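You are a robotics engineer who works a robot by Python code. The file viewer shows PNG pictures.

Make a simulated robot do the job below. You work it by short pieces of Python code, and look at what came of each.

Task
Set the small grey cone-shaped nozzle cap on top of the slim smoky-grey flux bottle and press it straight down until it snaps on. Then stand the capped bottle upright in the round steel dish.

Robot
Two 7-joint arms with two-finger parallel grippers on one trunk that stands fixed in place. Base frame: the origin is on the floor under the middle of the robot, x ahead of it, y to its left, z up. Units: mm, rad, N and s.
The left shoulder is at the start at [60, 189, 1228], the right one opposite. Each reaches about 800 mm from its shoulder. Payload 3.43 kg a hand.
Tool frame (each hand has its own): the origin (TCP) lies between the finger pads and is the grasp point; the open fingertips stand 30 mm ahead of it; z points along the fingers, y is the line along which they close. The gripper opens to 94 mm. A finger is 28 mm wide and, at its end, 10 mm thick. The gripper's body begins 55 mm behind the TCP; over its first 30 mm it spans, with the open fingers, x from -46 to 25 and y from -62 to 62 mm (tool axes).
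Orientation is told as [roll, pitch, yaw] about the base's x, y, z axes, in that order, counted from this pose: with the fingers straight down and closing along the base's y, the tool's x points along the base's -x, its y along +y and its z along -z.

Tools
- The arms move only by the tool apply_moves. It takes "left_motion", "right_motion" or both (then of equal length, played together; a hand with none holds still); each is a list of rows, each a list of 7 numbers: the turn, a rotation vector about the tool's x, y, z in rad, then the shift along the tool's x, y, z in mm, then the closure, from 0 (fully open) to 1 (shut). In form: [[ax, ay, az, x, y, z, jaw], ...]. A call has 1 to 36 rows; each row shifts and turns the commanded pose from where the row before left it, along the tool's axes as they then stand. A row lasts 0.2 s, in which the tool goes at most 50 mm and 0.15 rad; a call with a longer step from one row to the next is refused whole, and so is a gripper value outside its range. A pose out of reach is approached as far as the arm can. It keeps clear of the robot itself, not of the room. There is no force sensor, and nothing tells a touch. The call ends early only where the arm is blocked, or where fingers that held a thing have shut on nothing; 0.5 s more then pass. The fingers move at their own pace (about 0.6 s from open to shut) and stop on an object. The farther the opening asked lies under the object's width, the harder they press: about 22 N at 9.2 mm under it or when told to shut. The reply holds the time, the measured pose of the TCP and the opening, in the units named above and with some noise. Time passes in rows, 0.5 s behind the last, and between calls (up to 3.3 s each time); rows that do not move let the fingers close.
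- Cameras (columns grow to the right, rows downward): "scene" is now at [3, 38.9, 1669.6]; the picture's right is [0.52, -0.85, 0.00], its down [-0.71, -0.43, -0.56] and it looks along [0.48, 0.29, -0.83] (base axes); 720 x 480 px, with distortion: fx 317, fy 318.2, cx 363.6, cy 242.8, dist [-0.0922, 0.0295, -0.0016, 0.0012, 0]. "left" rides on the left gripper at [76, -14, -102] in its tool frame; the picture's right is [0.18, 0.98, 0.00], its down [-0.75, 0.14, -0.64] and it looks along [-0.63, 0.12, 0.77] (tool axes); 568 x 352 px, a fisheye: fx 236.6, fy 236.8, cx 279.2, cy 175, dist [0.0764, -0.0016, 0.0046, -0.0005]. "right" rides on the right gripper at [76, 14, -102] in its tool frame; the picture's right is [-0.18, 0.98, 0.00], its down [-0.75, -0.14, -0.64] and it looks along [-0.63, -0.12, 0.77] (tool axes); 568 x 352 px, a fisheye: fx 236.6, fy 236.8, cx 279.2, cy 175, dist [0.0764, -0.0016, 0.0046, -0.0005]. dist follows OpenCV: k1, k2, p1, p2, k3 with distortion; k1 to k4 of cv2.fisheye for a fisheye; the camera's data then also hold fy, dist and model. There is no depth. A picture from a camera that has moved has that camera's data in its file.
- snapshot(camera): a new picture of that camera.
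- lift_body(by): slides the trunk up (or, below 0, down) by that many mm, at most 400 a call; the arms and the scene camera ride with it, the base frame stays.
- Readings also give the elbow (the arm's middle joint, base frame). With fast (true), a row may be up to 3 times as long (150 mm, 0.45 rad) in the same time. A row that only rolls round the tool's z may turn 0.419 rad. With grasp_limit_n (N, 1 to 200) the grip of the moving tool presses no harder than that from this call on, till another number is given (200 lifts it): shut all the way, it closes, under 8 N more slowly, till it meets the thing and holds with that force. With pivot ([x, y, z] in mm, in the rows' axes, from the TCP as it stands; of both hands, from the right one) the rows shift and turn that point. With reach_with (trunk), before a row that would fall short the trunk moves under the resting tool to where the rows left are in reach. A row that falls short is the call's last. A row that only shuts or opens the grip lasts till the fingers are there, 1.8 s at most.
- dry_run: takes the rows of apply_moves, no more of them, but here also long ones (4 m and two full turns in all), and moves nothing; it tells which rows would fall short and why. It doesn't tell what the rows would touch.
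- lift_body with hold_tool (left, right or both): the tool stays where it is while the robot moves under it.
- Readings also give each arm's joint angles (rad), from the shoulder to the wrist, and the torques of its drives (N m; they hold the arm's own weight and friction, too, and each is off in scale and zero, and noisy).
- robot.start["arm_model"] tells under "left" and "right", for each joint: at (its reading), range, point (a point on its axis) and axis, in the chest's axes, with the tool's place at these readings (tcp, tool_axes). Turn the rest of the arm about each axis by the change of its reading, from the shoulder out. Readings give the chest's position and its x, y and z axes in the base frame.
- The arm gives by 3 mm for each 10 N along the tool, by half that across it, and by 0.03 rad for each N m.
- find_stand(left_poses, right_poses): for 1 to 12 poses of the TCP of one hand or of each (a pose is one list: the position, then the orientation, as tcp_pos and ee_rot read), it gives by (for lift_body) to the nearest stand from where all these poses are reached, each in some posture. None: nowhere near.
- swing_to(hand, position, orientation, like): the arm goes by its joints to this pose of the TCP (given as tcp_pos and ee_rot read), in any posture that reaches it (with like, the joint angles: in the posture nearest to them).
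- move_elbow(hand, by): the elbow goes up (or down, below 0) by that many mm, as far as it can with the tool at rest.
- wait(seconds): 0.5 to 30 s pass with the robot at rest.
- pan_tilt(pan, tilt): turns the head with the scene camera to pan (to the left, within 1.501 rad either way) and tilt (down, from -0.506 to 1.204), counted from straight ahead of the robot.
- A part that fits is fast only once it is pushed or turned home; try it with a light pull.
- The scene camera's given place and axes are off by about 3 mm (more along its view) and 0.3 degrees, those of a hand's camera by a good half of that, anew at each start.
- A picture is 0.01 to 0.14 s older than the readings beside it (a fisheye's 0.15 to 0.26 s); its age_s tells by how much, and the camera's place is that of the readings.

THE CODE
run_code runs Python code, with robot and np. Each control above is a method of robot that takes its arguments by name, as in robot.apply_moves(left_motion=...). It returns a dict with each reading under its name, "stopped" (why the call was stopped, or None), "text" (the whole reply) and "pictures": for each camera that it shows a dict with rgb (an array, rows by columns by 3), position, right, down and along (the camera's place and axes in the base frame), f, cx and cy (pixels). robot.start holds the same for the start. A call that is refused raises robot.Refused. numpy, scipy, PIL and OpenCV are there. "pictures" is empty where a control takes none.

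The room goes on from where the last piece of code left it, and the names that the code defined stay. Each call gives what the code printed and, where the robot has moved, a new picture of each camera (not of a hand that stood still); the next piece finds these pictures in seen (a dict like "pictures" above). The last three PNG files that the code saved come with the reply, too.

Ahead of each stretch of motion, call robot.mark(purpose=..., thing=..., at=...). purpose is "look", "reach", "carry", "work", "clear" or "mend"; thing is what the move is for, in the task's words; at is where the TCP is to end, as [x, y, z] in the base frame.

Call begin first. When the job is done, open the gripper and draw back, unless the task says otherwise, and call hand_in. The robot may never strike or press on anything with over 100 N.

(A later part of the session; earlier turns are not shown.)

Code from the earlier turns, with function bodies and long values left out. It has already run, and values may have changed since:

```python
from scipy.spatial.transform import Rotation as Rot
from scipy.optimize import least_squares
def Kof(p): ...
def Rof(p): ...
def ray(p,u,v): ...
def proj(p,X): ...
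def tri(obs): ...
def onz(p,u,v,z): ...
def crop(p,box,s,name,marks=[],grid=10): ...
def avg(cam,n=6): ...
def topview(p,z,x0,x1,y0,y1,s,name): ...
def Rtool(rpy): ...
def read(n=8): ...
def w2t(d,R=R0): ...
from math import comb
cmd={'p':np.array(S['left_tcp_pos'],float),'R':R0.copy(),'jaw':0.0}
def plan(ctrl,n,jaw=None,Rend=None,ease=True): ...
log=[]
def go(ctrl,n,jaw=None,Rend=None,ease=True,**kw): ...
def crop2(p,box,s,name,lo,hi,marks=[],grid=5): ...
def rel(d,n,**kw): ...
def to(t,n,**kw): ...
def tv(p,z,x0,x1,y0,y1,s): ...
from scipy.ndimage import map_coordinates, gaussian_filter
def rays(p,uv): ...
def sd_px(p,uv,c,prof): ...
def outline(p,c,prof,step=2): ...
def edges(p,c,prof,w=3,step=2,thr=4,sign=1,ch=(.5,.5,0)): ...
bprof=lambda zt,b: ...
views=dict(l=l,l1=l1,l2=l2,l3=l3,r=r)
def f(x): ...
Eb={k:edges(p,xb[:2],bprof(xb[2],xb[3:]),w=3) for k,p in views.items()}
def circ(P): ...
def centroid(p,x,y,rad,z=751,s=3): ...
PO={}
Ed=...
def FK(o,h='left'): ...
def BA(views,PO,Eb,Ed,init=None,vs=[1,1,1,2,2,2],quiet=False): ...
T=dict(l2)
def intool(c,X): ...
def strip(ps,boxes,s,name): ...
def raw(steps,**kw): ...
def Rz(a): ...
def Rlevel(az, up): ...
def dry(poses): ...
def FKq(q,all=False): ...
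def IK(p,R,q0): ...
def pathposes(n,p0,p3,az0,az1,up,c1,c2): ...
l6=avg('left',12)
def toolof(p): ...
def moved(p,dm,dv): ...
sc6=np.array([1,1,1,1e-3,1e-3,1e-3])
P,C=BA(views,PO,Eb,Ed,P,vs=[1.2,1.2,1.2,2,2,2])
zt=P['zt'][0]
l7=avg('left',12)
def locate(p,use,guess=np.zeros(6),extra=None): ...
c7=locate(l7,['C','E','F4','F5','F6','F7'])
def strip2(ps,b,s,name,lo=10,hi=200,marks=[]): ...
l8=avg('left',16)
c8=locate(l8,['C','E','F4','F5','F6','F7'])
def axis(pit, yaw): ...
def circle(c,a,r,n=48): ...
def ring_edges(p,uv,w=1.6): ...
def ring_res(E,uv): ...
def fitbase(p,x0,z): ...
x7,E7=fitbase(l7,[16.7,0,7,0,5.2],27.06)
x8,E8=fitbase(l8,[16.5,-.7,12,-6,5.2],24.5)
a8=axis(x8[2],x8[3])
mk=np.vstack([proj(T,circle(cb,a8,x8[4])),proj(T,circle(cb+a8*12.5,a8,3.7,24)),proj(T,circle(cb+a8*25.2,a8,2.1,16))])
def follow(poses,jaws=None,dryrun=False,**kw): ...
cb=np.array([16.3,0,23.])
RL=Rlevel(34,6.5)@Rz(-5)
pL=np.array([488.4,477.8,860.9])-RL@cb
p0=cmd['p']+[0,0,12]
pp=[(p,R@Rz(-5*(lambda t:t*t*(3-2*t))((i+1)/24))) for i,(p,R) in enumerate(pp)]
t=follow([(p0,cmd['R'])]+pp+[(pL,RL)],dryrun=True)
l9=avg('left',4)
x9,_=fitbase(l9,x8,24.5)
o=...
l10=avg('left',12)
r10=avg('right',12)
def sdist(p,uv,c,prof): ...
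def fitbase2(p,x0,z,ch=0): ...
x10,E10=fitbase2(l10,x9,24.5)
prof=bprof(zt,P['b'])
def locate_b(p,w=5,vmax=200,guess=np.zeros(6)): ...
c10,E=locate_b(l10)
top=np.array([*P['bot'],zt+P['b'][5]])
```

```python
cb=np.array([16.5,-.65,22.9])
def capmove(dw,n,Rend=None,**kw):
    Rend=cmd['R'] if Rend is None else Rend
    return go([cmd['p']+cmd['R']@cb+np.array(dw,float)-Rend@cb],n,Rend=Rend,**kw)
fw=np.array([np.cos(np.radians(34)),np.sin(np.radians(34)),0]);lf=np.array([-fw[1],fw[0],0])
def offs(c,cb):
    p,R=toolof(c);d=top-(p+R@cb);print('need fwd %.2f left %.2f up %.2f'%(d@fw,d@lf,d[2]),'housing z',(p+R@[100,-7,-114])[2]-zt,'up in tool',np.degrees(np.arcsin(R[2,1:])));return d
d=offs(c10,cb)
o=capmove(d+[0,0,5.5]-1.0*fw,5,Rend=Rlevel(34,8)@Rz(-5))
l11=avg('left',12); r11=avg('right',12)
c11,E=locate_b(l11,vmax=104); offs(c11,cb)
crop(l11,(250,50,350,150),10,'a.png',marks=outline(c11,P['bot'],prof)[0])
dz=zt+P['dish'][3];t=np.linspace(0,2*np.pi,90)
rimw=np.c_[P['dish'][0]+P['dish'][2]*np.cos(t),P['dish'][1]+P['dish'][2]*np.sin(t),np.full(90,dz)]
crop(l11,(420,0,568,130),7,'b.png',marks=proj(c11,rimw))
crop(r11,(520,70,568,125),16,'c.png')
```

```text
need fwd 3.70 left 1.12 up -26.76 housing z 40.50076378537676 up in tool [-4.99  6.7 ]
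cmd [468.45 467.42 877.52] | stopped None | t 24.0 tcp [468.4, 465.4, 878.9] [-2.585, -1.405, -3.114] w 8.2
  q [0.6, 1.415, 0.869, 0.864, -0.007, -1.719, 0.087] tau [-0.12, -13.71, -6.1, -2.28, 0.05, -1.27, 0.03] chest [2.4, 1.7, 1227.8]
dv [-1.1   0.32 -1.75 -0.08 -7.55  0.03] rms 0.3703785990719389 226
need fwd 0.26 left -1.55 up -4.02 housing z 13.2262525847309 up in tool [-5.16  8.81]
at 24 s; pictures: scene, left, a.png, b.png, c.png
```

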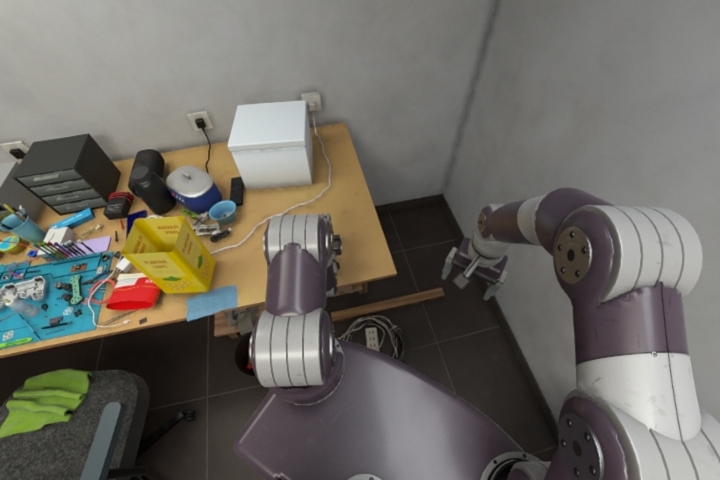

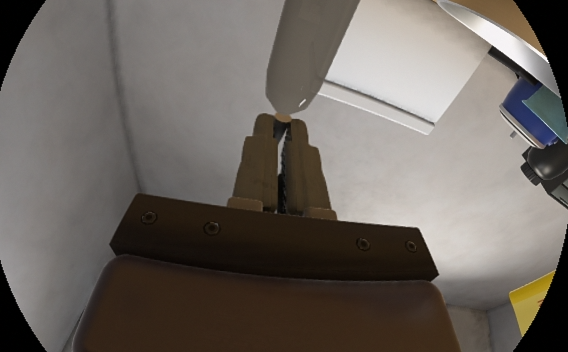

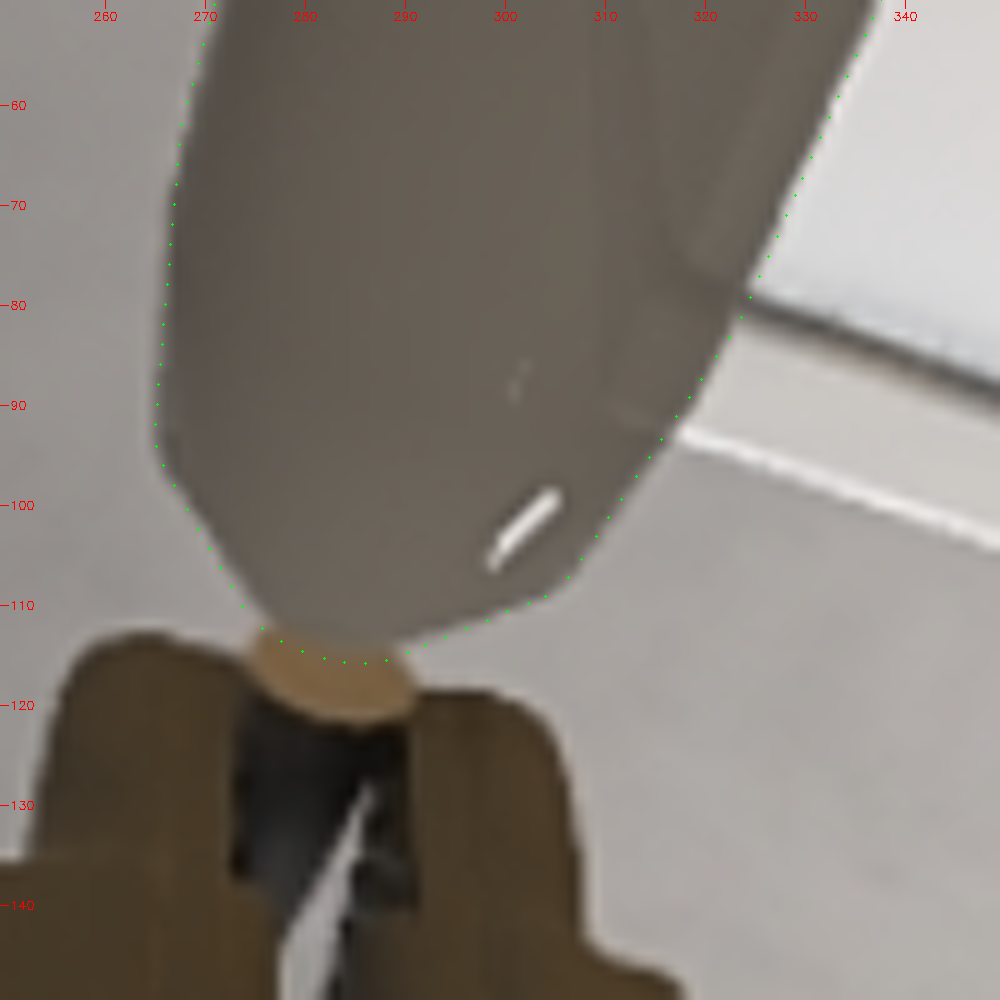

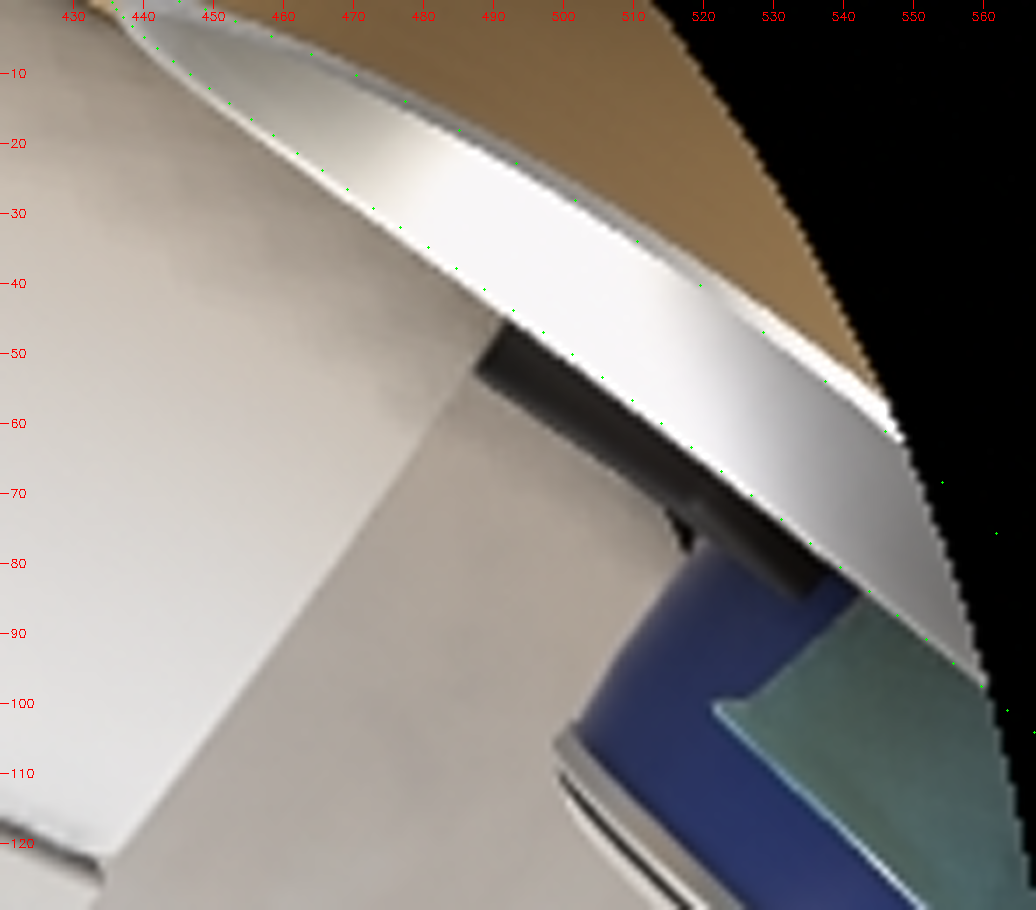

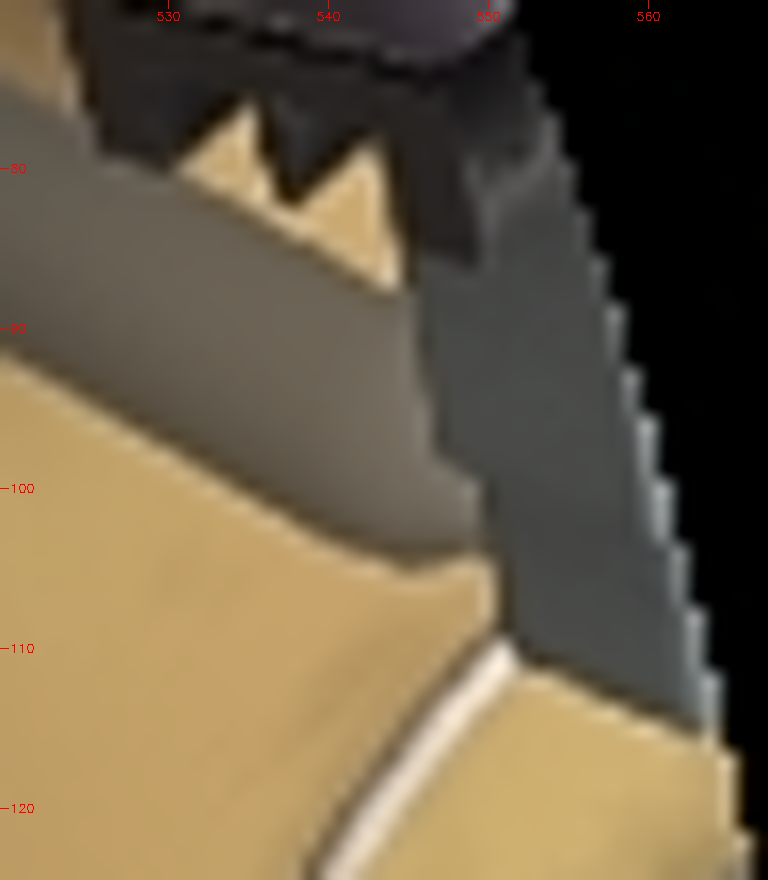

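```python
views.update(l10=l10,l11=l11)
for k,c,vm in(('l10',c10,200),('l11',c11,111.5)):
    E=edges(c,P['bot'],prof,w=2.5,step=2,ch=(.3,.3,.4),thr=5);Eb[k]=E[E[:,1]<vm]
Eb['l11']=np.vstack([Eb['l11'],[(279,112.6),(282,113.7),(285,114.2),(288,113.9),(291,113.2),(294,112.3)]])
Ed['l11']=np.array([(437.5,4),(443,9.7),(450,14.8),(470,28.8),(490,44),(510,59),(535,78.3),(460,4.8),(480,13.7),(500,25.3),(520,38.3),(540,52.3)])
P,C=BA(views,PO,Eb,Ed,P,vs=[1.2,1.2,1.2,2.5,2.5,2.5])
zt=P['zt'][0];prof=bprof(zt,P['b']);top=np.array([*P['bot'],zt+P['b'][5]])
offs(C['l10'],cb);d=offs(C['l11'],cb)
p,R=toolof(C['l11'])
print('finger outer',onz(T,253.3,130,8),onz(T,256,118,24),onz(T,263,112.6,30))
fp=[p+R@np.array([x,y,z]) for x in np.linspace(-14,14,8) for y,z in((-12.5,30),(-16,27.5))]+[p+R@np.array([14,-15.5,z]) for z in np.linspace(3,28,8)]
crop(r11,(530,80,568,122),22,'c.png',marks=np.vstack([proj(C['r'],fp),outline(C['r'],P['bot'],prof)[0]]))
crop(l11,(255,80,325,140),14,'a.png',marks=np.vstack([outline(C['l11'],P['bot'],prof)[0],proj(C['l11'],circle(top-[0,0,d[2]],np.array([0,0,1.]),5.1))]))
```

```text
code12:25: RuntimeWarning: divide by zero encountered in divide
  n=np.linalg.norm(g,axis=1); return f/n,g/n[:,None]
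code12:25: RuntimeWarning: invalid value encountered in divide
  n=np.linalg.norm(g,axis=1); return f/n,g/n[:,None]
zt [749.48] +- [1.02]
cap [482.7  369.19  25.27] +- [0.68 0.87 0.43]
bot [488.67 478.18] +- [0.67 1.02]
b [ 14.95  87.72  12.2  103.42   4.98 111.83] +- [0.07 0.66 0.12 0.52 0.23 0.51]
bbz [7.27] +- [0.55]
dish [418.18 532.05  45.16  28.75] +- [0.73 1.21 0.24 0.46]
ml [ 1.41  0.56  0.04 -4.34 -0.07 -2.25] +- [0.9  0.69 0.66 1.94 1.49 1.89]
mr [-0.23  0.06 -0.35 -0.26  0.89 -0.91] +- [1.11 1.06 1.1  1.8  1.88 1.91]
ms [-1.06 -0.72 -0.2   1.49 -2.24  0.31] +- [2.74 2.66 2.99 2.87 2.97 3.96]
vl [-0.19  0.28 -0.17  1.08  0.74 -0.52] +- [0.99 0.88 1.01 2.25 2.21 2.23]
vl1 [ 0.56  1.07 -0.31 -2.16 -5.85 -0.05] +- [0.61 0.62 0.62 2.35 2.85 1.68]
vl2 [-0.26  0.2  -0.21 -2.43 -4.36  0.34] +- [0.59 0.59 0.62 2.29 2.49 1.62]
vl3 [ 0.51  1.07  2.56  1.69 -3.78 -1.35] +- [0.59 0.6  0.66 2.2  2.41 1.71]
vr [-0.21 -0.19  0.3   0.17 -0.41  2.33] +- [1.06 1.11 1.1  2.14 2.19 2.4 ]
vs [-0.02  0.18  0.09  0.85 -0.08  0.31] +- [1.18 1.19 1.19 2.43 2.33 2.45]
vl5 [ 0.3  -2.08 -0.67 -0.11  0.01  0.1 ] +- [0.68 0.74 0.82 1.97 2.19 1.97]
vl6 [ 0.41 -1.1  -0.8  -0.87 -1.04 -0.24] +- [0.89 1.13 0.71 2.54 2.45 2.02]
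vl10 [-1.37 -1.37  0.97 -1.05 -0.51 -0.06] +- [0.85 0.74 0.85 2.51 2.39 2.5 ]
vl11 [ 0.04  1.35 -0.74 -9.74  1.31  0.08] +- [0.79 0.69 0.87 2.69 2.03 2.49]
rms 0.6742936700659141
need fwd 4.08 left 1.17 up -26.47 housing z 40.56570510945596 up in tool [-5.07  6.57]
need fwd -0.06 left -1.71 up -4.55 housing z 15.691699901547167 up in tool [-5.47  7.97]
finger outer [ 13.04 -16.16   8.  ] [ 12.26 -15.91  24.  ] [ 13.62 -12.28  30.  ]
at 24 s; pictures: c.png, a.png
```

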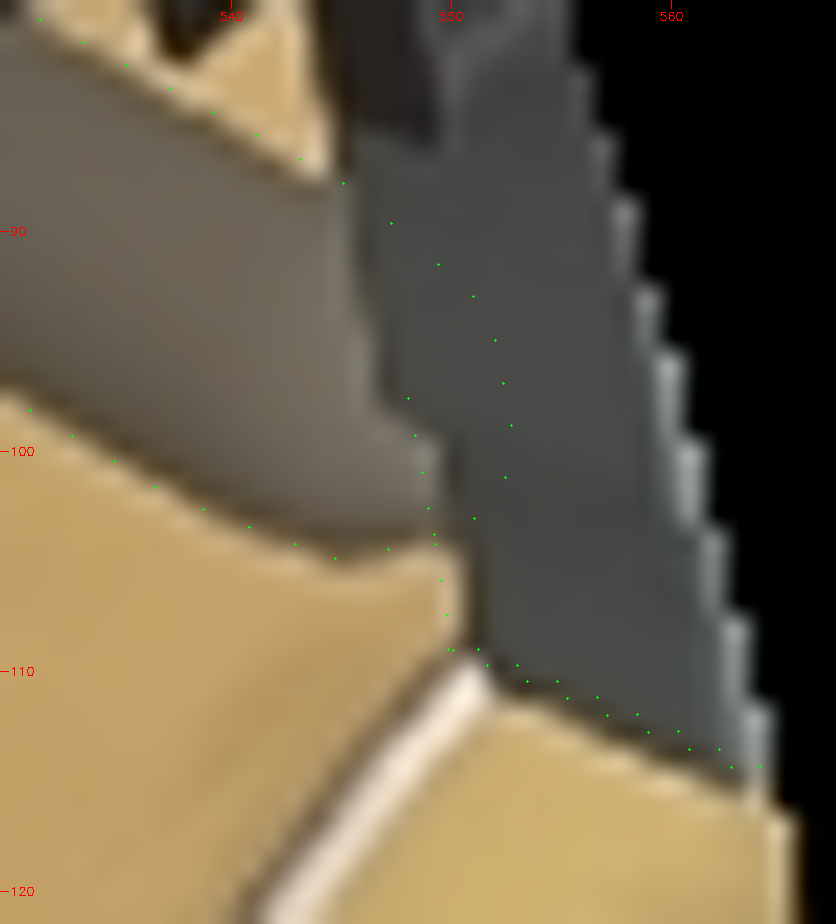

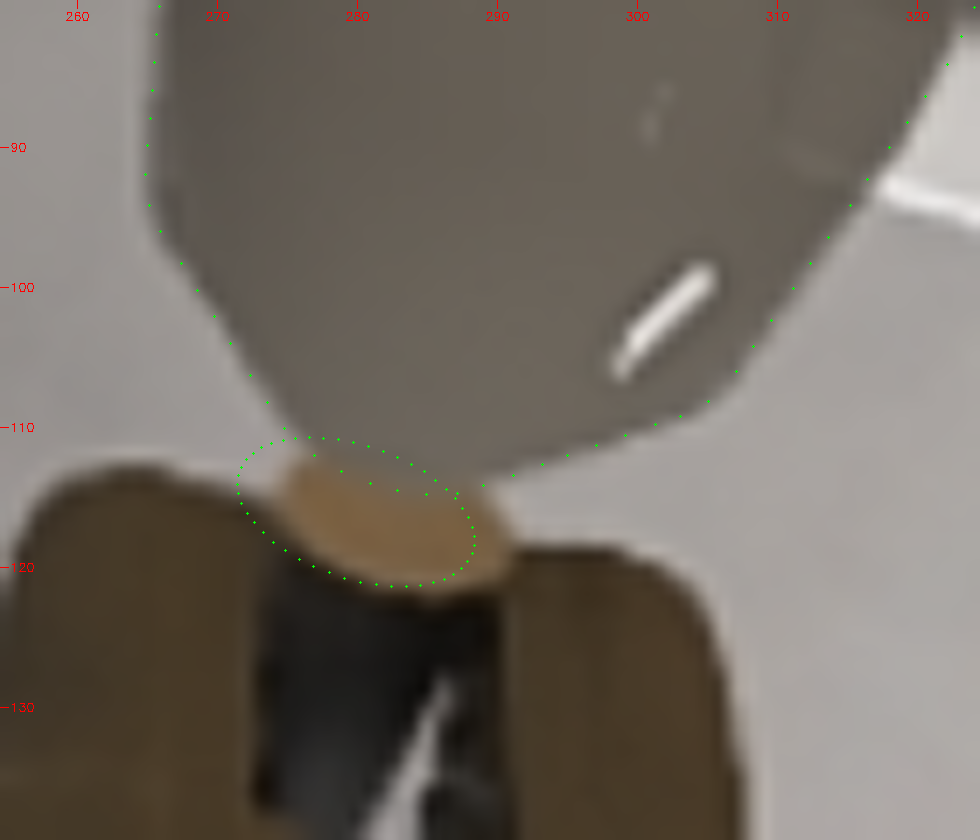

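```python
import warnings;warnings.filterwarnings('ignore')
def locate2(p,guess=np.zeros(6),vmax=108):
    c=moved(p,P['ml']*sc6,guess*sc6)
    for ww in (6,3,2):
        E=edges(c,P['bot'],prof,w=ww,step=1,ch=(.3,.3,.4),thr=5);E=E[E[:,1]<vmax]
        f=lambda v:np.r_[sd_px(moved(p,P['ml']*sc6,v*sc6),E,P['bot'],prof)[0]/.8,v/[1.7,1.7,1.7,3,3,3]]
        x=least_squares(f,guess,loss='soft_l1');c=moved(p,P['ml']*sc6,x.x*sc6)
    print('dv',x.x,'rms',np.std(x.fun[:-6])*.8,len(E));return c
offs(locate2(l11),cb)
o=capmove(-0.4*fw-1.7*lf+[0,0,-2.7],3)
l12=avg('left',12); r12=avg('right',8)
c12=locate2(l12);d=offs(c12,cb)
crop(l12,(255,80,325,140),14,'a.png',marks=np.vstack([outline(c12,P['bot'],prof)[0],proj(c12,circle(top-[0,0,d[2]],np.array([0,0,1.]),5.1))]))
```

```text
dv [-0.1   1.   -1.14 -0.25 -4.91  0.08] rms 0.3374801957951677 233
need fwd 0.08 left -1.57 up -4.45 housing z 14.23409123846318 up in tool [-5.21  8.57]
cmd [469.07 465.78 874.82] | stopped None | t 24.7 tcp [467.4, 464.7, 876.5] [-2.586, -1.405, -3.112] w 8.2
  q [0.597, 1.429, 0.862, 0.853, -0.003, -1.717, 0.087] tau [-0.1, -13.58, -5.58, -2.2, 0.02, -1.28, 0.0] chest [2.5, 1.7, 1227.8]
dv [ 0.44  0.82  1.68  0.89 -9.19  0.05] rms 0.3756256744795303 234
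need fwd -0.02 left -0.50 up -3.58 housing z 13.096945821003033 up in tool [-5.31  8.71]
at 25 s; pictures: scene, a.png
```

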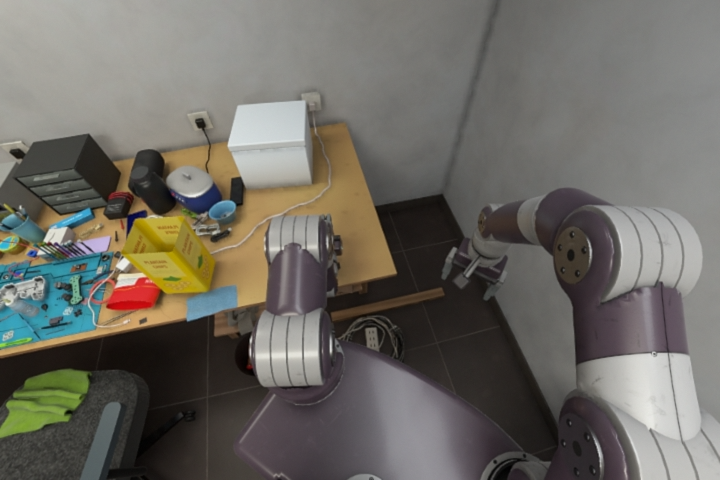

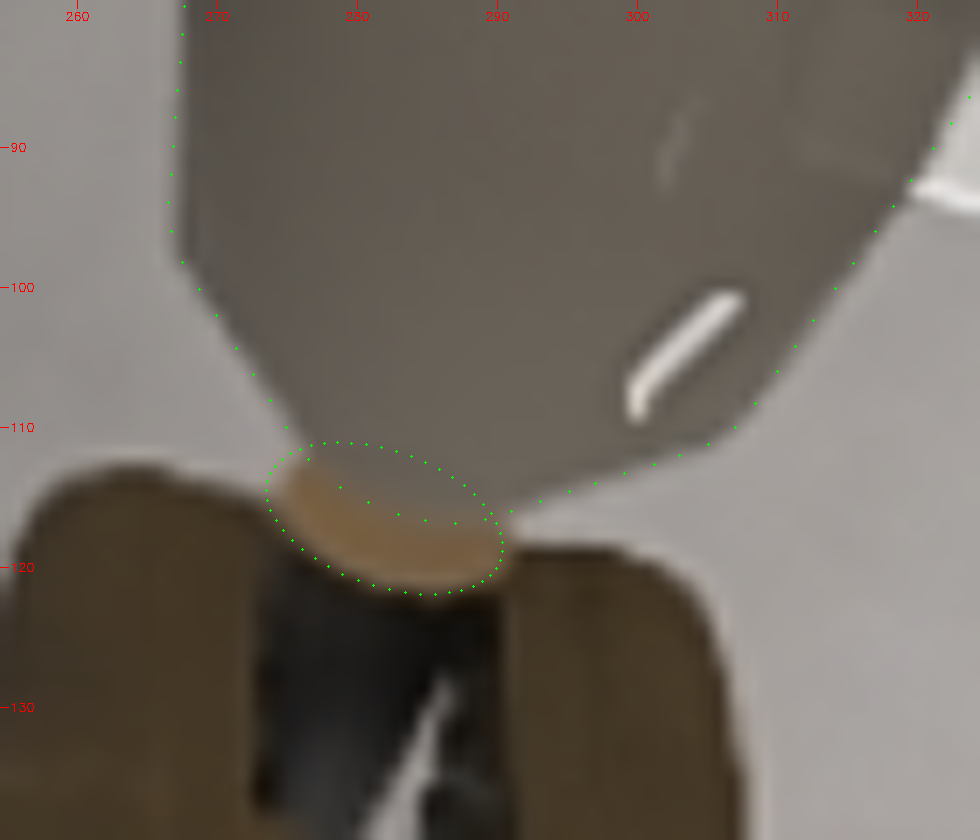

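```python
robot.mark(purpose='work',thing='nozzle cap on the flux bottle',at=[469,465.5,866])
def look(n=8):
    global lk,ck
    lk=avg('left',n);ck=locate2(lk);d=offs(ck,cb)
    crop2(lk,(255,85,325,145),14,'a.png',0,190,marks=np.vstack([outline(ck,P['bot'],prof)[0]]));return d
o=capmove(-0.3*lf+[0,0,-4.6],4)
d=look();l13=lk
```

```text
cmd [469.24 465.54 870.22] | stopped None | t 25.6 tcp [467.1, 464.1, 873.4] [-2.616, -1.395, -3.082] w 8.2
  q [0.595, 1.456, 0.852, 0.833, -0.003, -1.719, 0.089] tau [-0.06, -9.26, -3.2, -0.32, 0.04, 0.54, -0.01] chest [1.7, 2.0, 1227.4]
dv [-0.87  0.49  0.42  1.47 -6.87  0.07] rms 0.4024388591434308 234
need fwd 0.46 left -0.01 up -0.69 housing z 8.97542127667657 up in tool [-5.14  9.27]
at 26 s; pictures: scene, a.png
```

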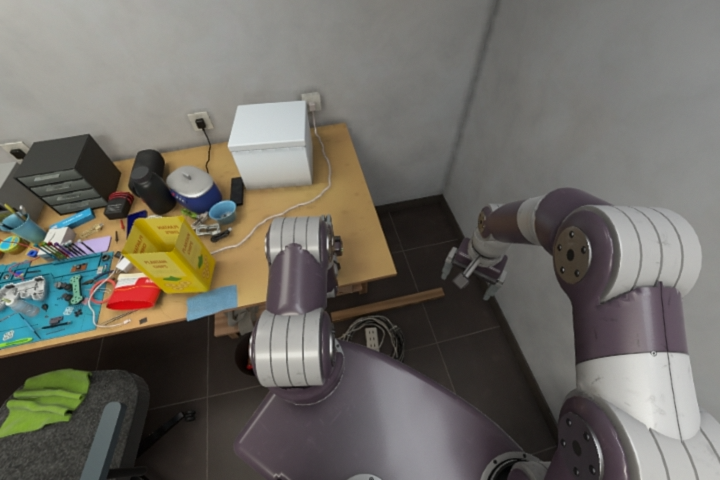

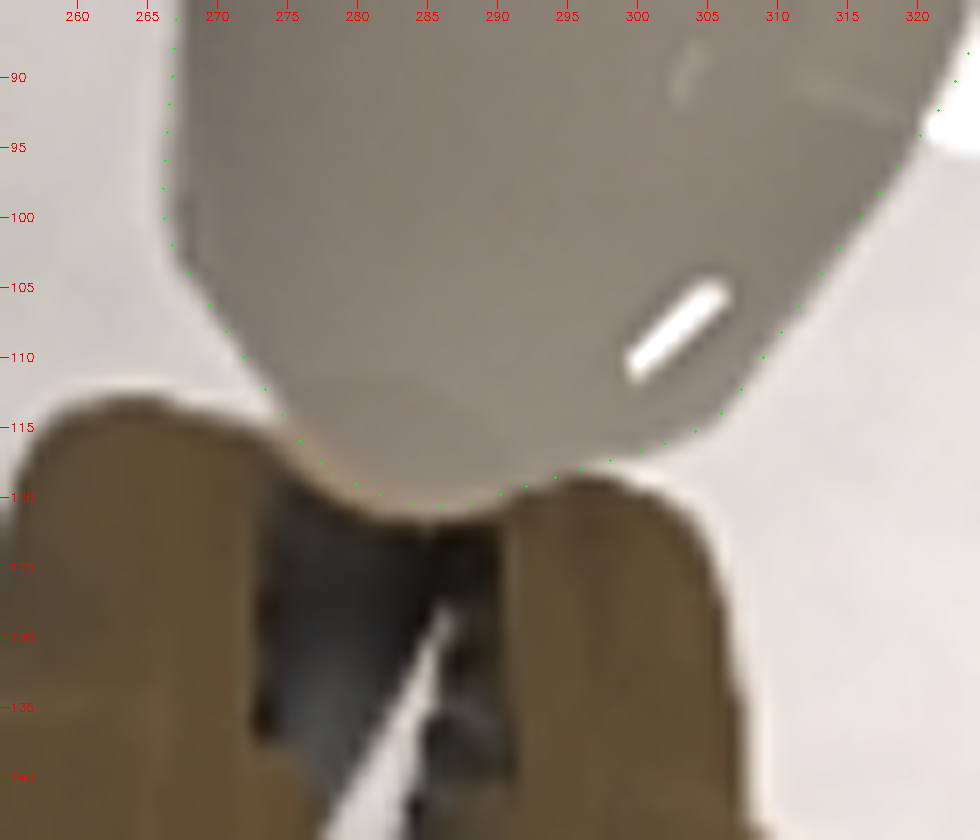

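```python
o=capmove([0,0,-3.5],4,Rend=Rlevel(34,7.2)@Rz(-5),grasp_limit_n=14)
def force(o): t=o['left_joint torques'];print('force ~',(t[5]+1.27)/.228,(t[1]+13.6)/.515)
force(o);d=look();l14=lk
strip2([l13,l14],(264,102,302,142),18,'b.png',10,150)
```

```text
cmd [469.39 465.64 867.07] | stopped None | t 26.6 tcp [468.3, 463.5, 871.9] [-2.614, -1.4, -3.085] w 8.2
  q [0.595, 1.461, 0.845, 0.827, -0.003, -1.71, 0.087] tau [0.29, -6.53, -1.09, 1.34, 0.0, 1.99, 0.0] chest [0.6, 0.9, 1226.9]
force ~ 14.298245614035086 13.728155339805824
dv [ -1.53  -0.28  -0.89   0.38 -19.73   0.03] rms 0.3793269625208383 234
need fwd 0.80 left -0.11 up 0.23 housing z 7.193075825177289 up in tool [-5.55  9.72]
at 27 s; pictures: scene, a.png, b.png
```

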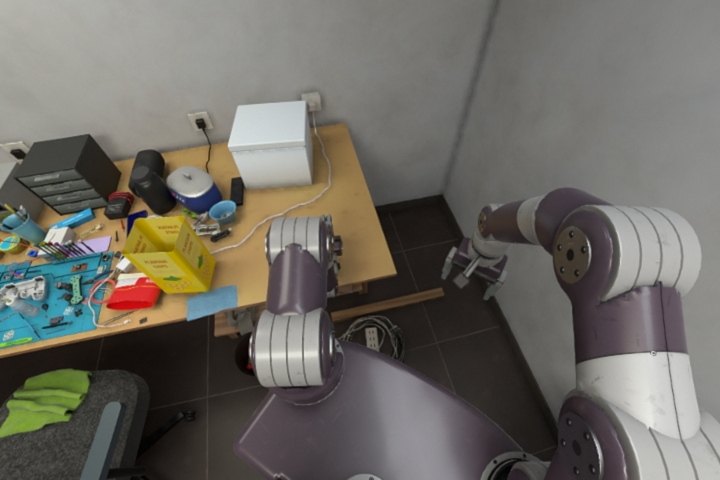

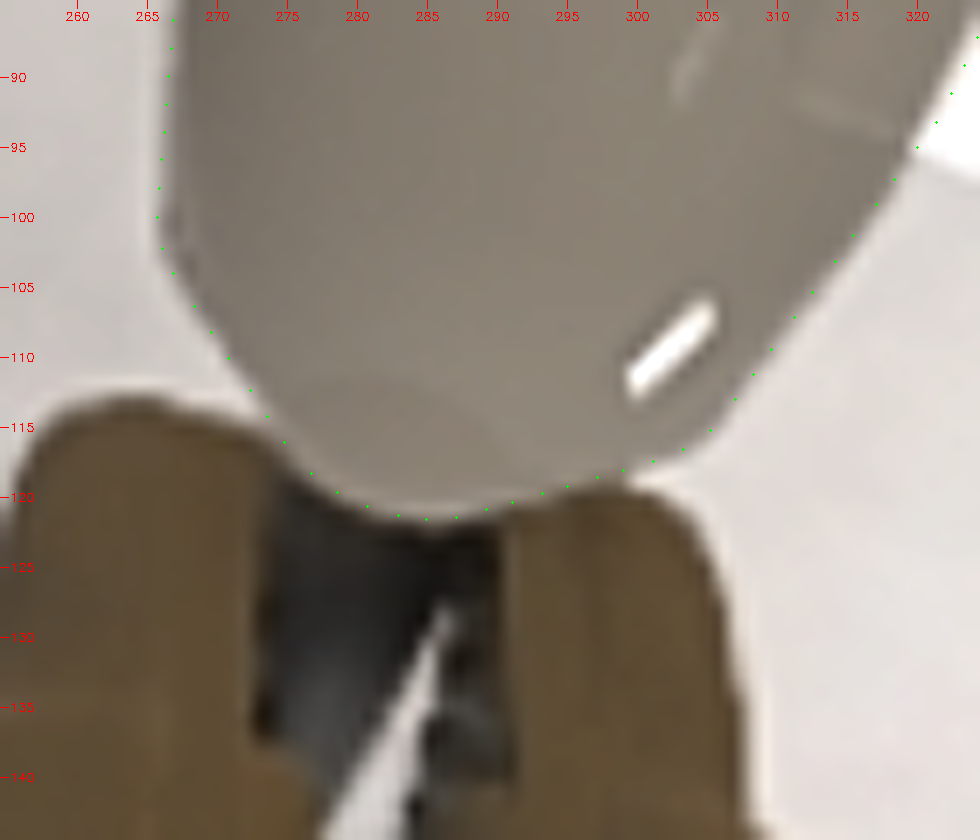

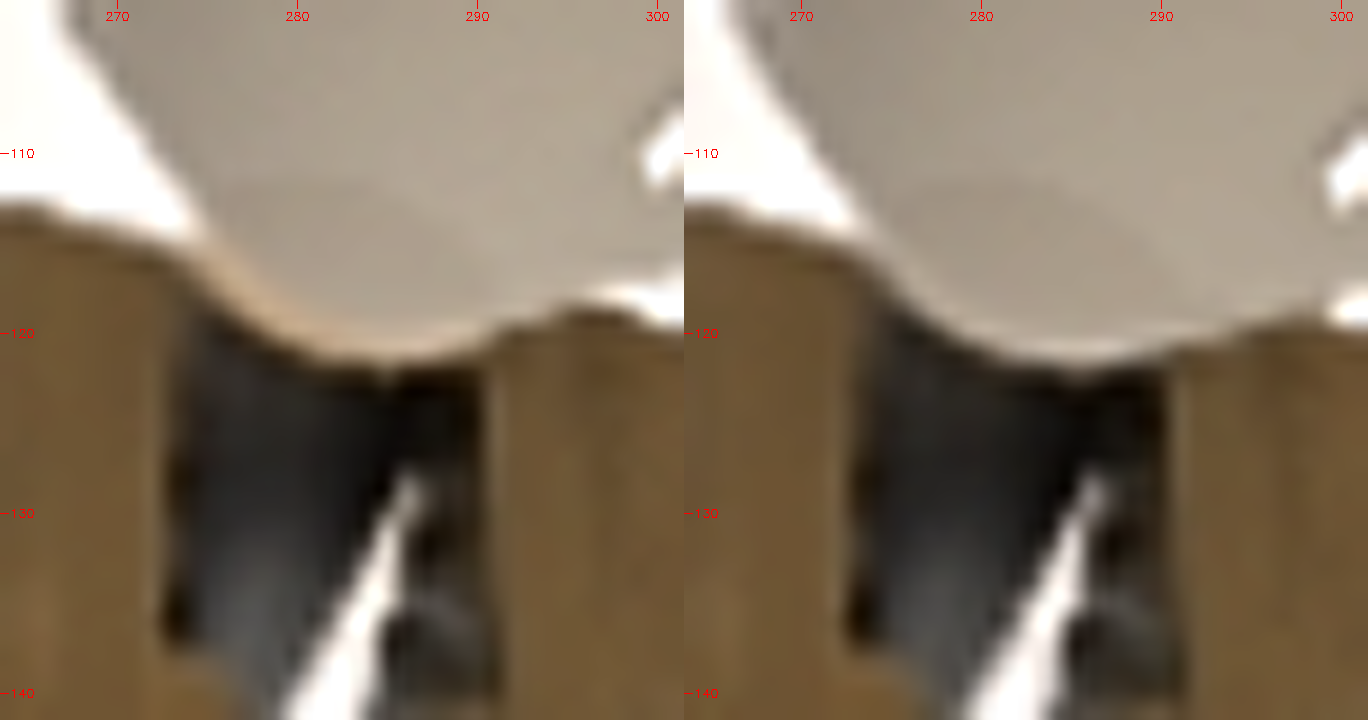

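```python
r14=avg('right',12)
robot.mark(purpose='work',thing='nozzle cap on the flux bottle (light pull)',at=[469,466,879])
o=capmove([0,0,12],5,Rend=Rlevel(34,9)@Rz(-5),grasp_limit_n=8)
force(o);l15=avg('left',12);r15=avg('right',12)
strip2([l14,l15],(255,80,325,150),10,'a.png',10,190)
strip2([r14,r15],(495,60,565,120),10,'b.png',10,210)
```

```text
cmd [469.06 465.41 878.28] | stopped None | t 27.9 tcp [467.0, 463.3, 878.6] [-2.639, -1.393, -3.062] w 8.2
  q [0.595, 1.429, 0.867, 0.85, -0.003, -1.733, 0.087] tau [0.32, -13.72, -6.04, -2.36, -0.05, -1.32, 0.03] chest [2.5, 1.5, 1228.3]
force ~ -0.21929824561403527 -0.233009708737866
at 28 s; pictures: scene, left, a.png, b.png
```

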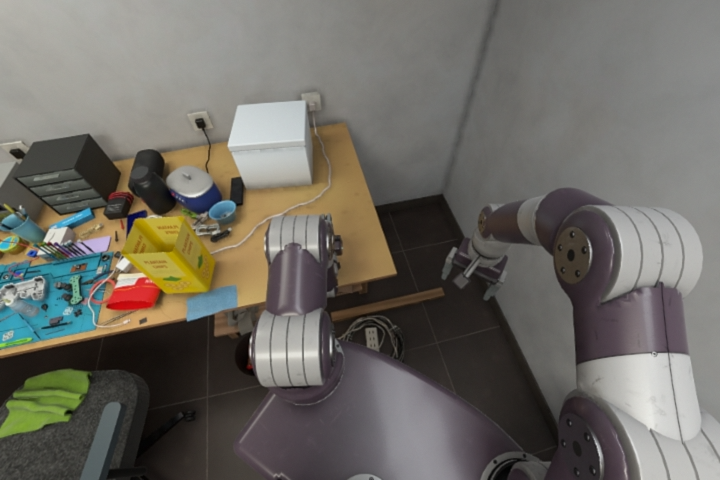

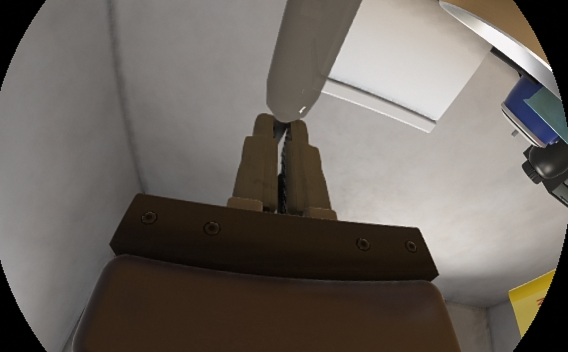

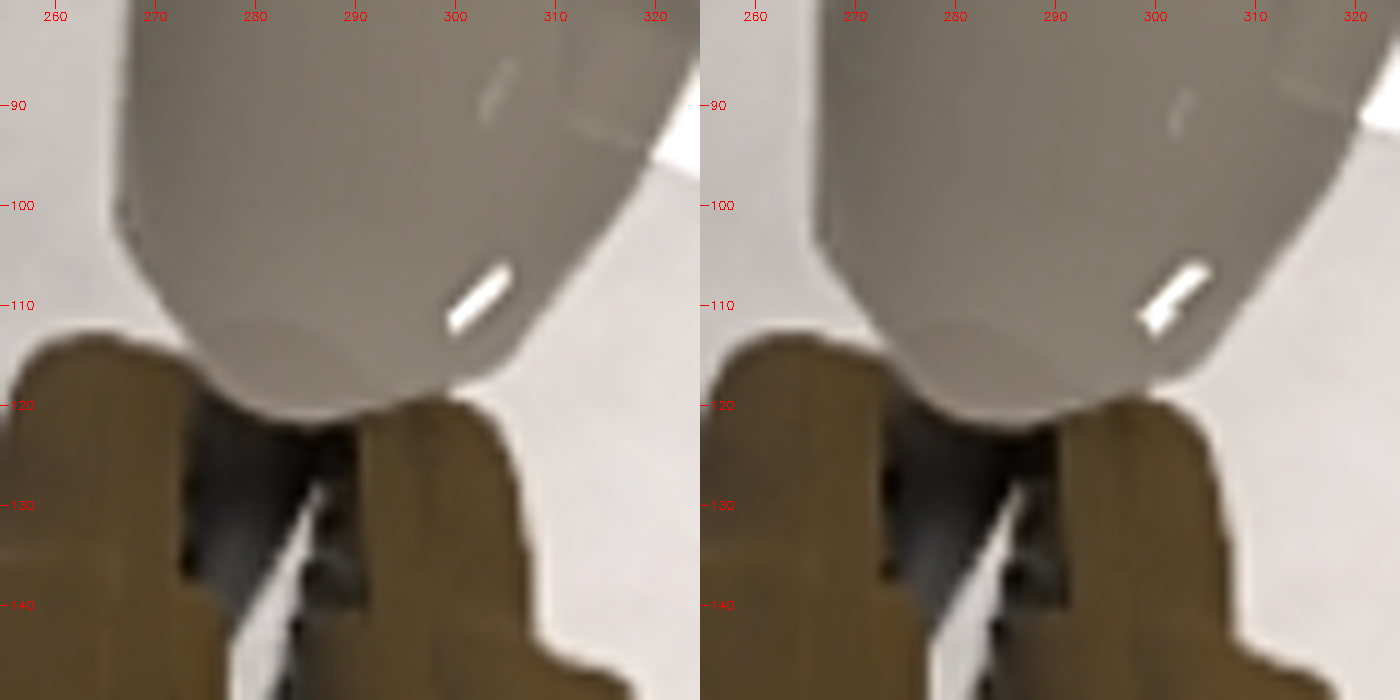

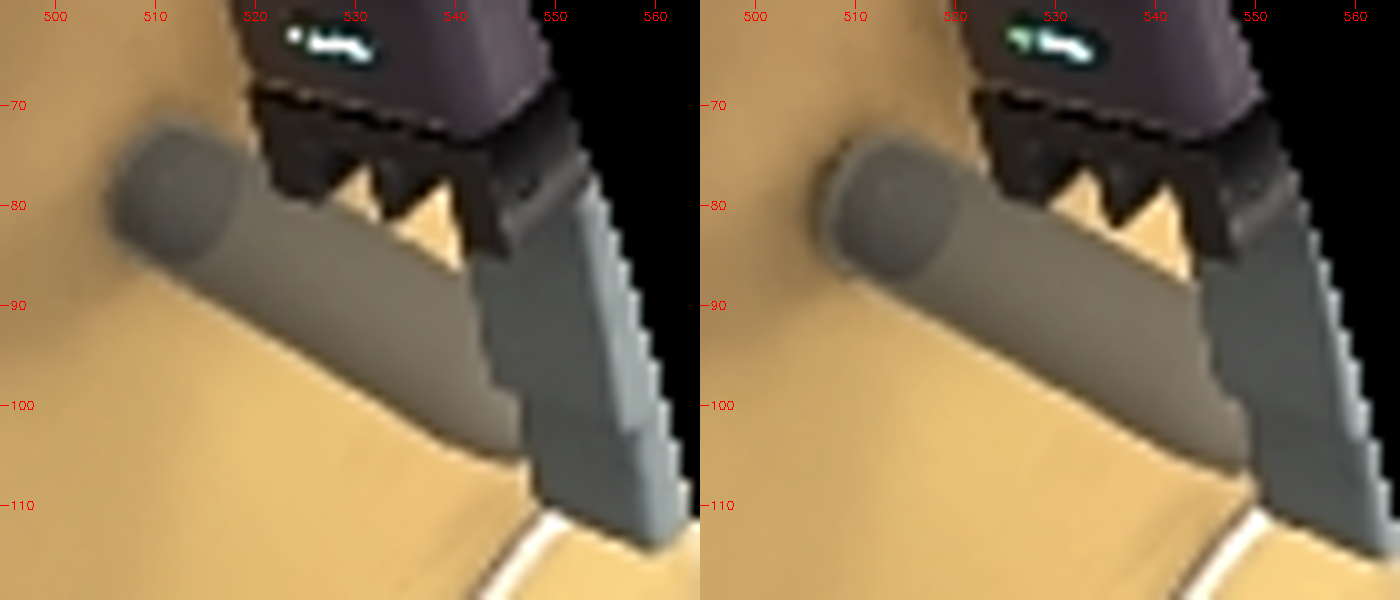

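```python
Ef={'l1':np.array([(492.5,72),(487,95),(470,111),(453,115.7),(441,112.5),(488,53)]),'l2':np.array([(518.5,78),(512,105),(495,123.5),(474,131.2),(514,59)]),
    'l5':np.array([(307.7,29),(313,46),(325,56.5),(342,60.2),(360,54.5),(371,42),(374.8,27),(370,9),(313,9)])}
x=least_squares(lambda d:np.concatenate([sd_px(C[k],e,d[:2],[(zt+d[3]-.1,d[2]),(zt+d[3],d[2])])[0] for k,e in Ef.items()]),[418,532,39,3],loss='soft_l1')
print(x.x,np.std(x.fun),P['dish'])
floor=x.x[3]
dxy=np.r_[P['dish'][:2]-P['bot'],0];print(dxy)
azd=np.degrees(np.arctan2(P['dish'][1]-191.6,P['dish'][0]-61.5));print(azd)
c0=cmd['p']+cmd['R']@cb
ctrl=[c0,c0+[0,0,70],c0+dxy*.5+[0,0,45],c0+dxy+[0,0,60],c0+dxy+[0,0,45],c0+dxy+[0,0,8]]
poses=[];n=14
for i in range(1,n+1):
    t=i/n;u=t*t*(3-2*t);q=sum(comb(5,k)*u**k*(1-u)**(5-k)*ctrl[k] for k in range(6))
    f=((q-c0)@dxy)/(dxy@dxy);R=Rlevel(34+(azd-34)*f,9)@Rz(-5);poses.append((q-R@cb,R))
    print('from dish centre %.0f, foot over table %.1f'%((1-f)*np.linalg.norm(dxy),q[2]-c0[2]+5))
follow(poses,dryrun=True)
```

```text
[419.2  532.91  37.5    5.71] 0.3684963039708113 [418.18 532.05  45.16  28.75]
[-70.49  53.87   0.  ]
43.665831518161646
from dish centre 89, foot over table 9.9
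from dish centre 87, foot over table 21.7
from dish centre 83, foot over table 35.1
from dish centre 75, foot over table 46.1
from dish centre 62, foot over table 52.9
from dish centre 46, foot over table 56.0
from dish centre 30, foot over table 56.0
from dish centre 17, foot over table 53.5
from dish centre 8, foot over table 48.5
from dish centre 3, foot over table 40.9
from dish centre 1, foot over table 31.7
from dish centre 0, foot over table 22.6
from dish centre 0, foot over table 15.6
from dish centre 0, foot over table 13.0
every row is in reach 0.029878103681871084 15.212261389510292
at 28 s; pictures: scene
```

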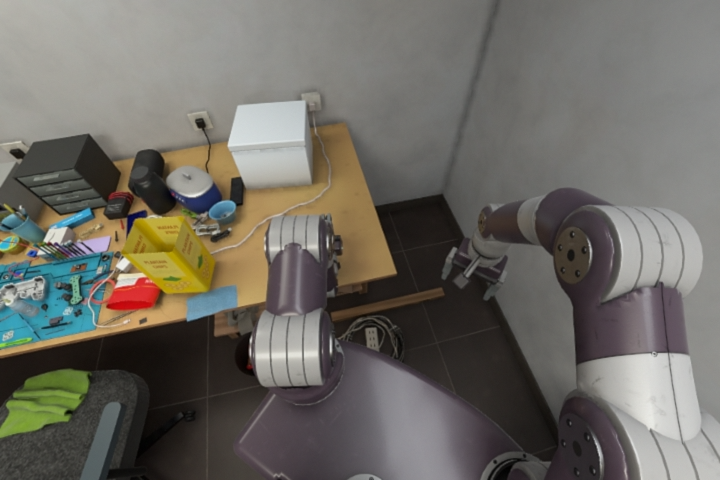

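```python
pe=poses[-1][0]-[0,0,9]
robot.mark(purpose='carry',thing='capped flux bottle into the round steel dish',at=[float(v) for v in pe.round()])
o=follow(poses);force(o)
l16=avg('left',8);r16=avg('right',8);s16=avg('scene',8)
c16=moved(l16,P['ml']*sc6,np.zeros(6));p,R=toolof(c16);q=p+R@cb;print('cap base',q,'foot over table',q[2]-top[2],np.degrees(np.arcsin(R[2,1:])))
strip2([l15,l16],(250,0,375,150),6,'a.png',10,220)
crop(r16,(490,15,568,100),10,'b.png')
```

```text
cmd [400.95 515.76 886.28] | stopped None | t 30.9 tcp [398.0, 513.5, 884.9] [-2.63, -1.39, -2.897] w 8.2
  q [0.764, 1.368, 0.939, 0.906, -0.002, -1.801, 0.089] tau [0.23, -13.88, -5.1, -1.49, -0.03, -1.18, -0.01] FK [398.66 512.39 888.42] chest [2.3, 1.9, 1228.4]
force ~ 0.3947368421052635 -0.5436893203883517
cap base [417.84 531.27 873.72] foot over table 12.416361902892163 [-5.09  9.28]
at 31 s; pictures: scene, left, a.png, b.png
```

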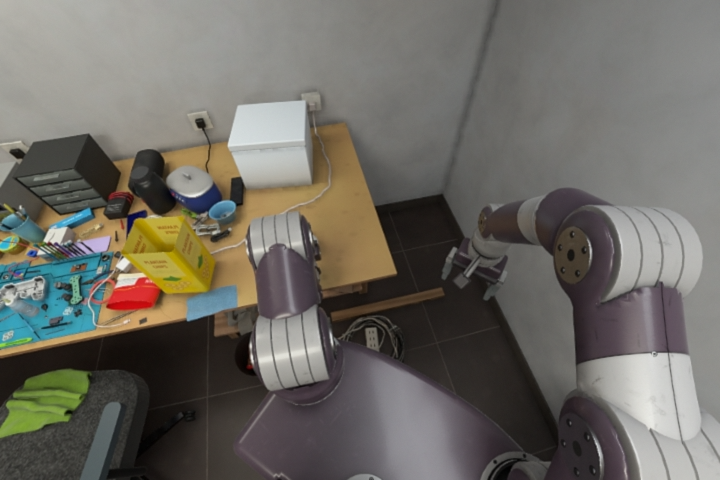

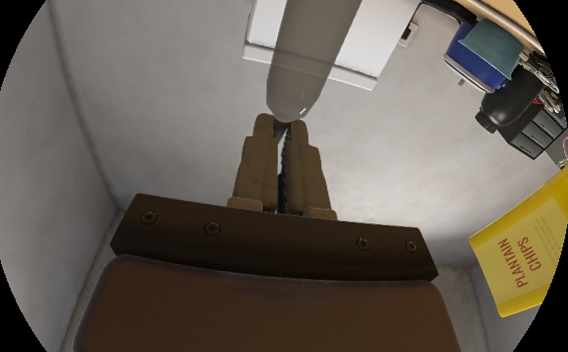

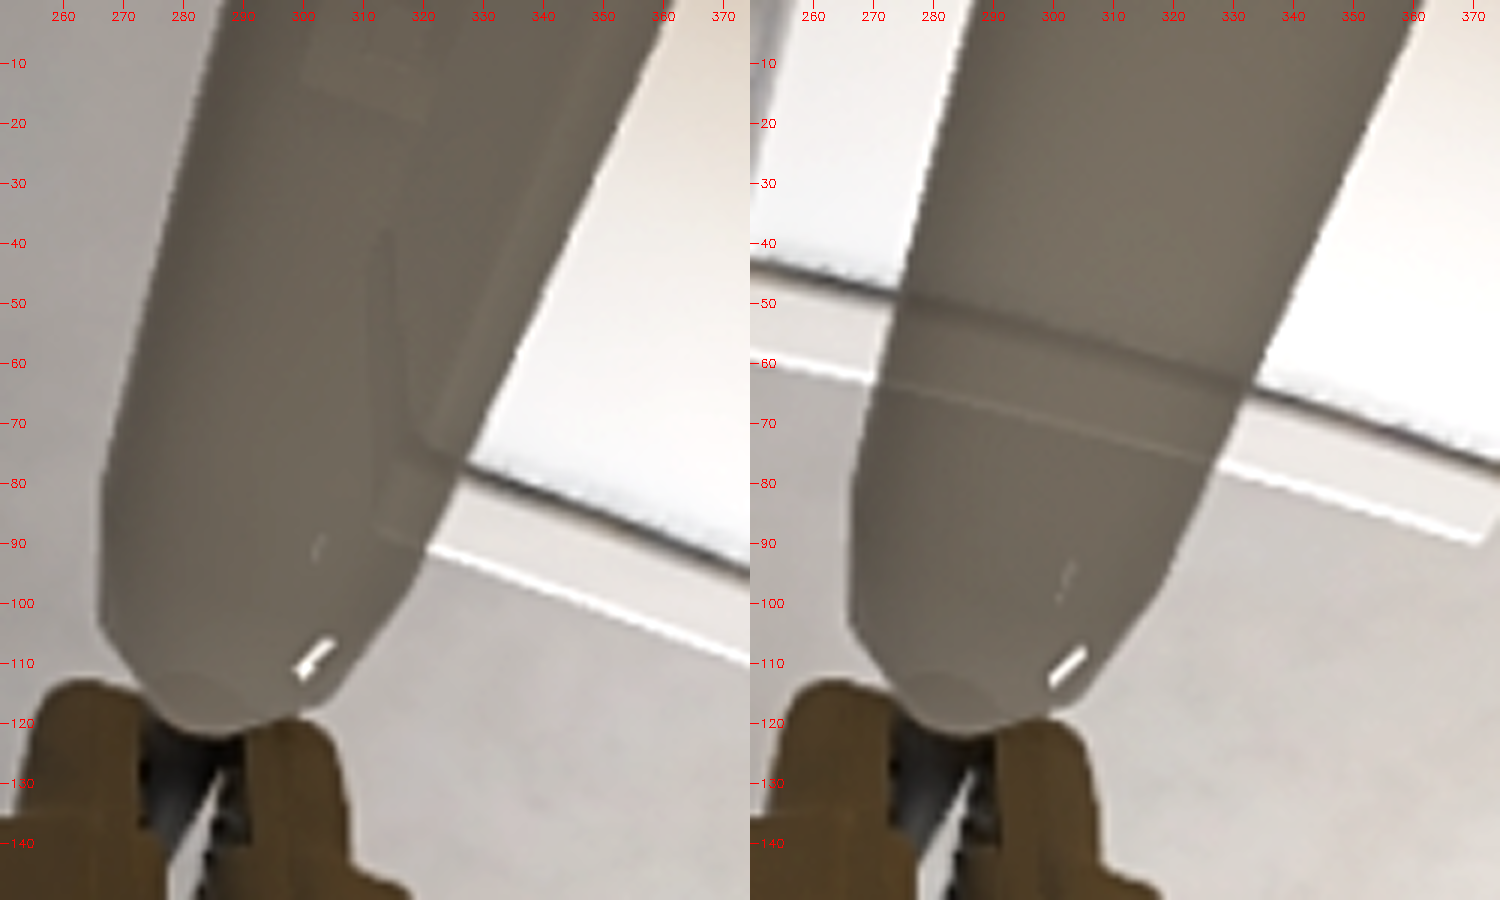

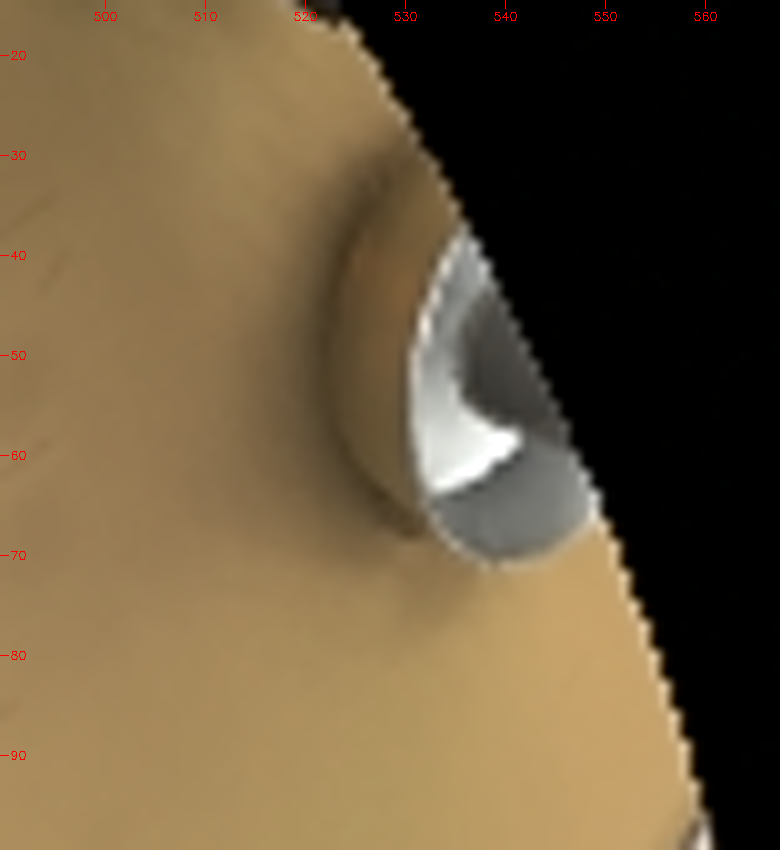

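```python
o=capmove([0,0,-9.2],4);force(o)
l17=avg('left',8);r17=avg('right',8)
strip2([l16,l17],(250,0,375,150),6,'a.png',10,220)
strip2([r16,r17],(510,25,560,80),13,'b.png',0,255)
```

```text
cmd [400.95 515.76 877.08] | stopped None | t 32.1 tcp [398.9, 514.8, 877.0] [-2.626, -1.391, -2.903] w 8.2
  q [0.77, 1.412, 0.916, 0.874, -0.007, -1.789, 0.089] tau [0.35, -13.62, -5.32, -1.9, -0.05, -1.25, 0.0] chest [2.3, 1.8, 1228.4]
force ~ 0.08771929824561411 -0.03883495145630985
at 32 s; pictures: scene, left, a.png, b.png
```

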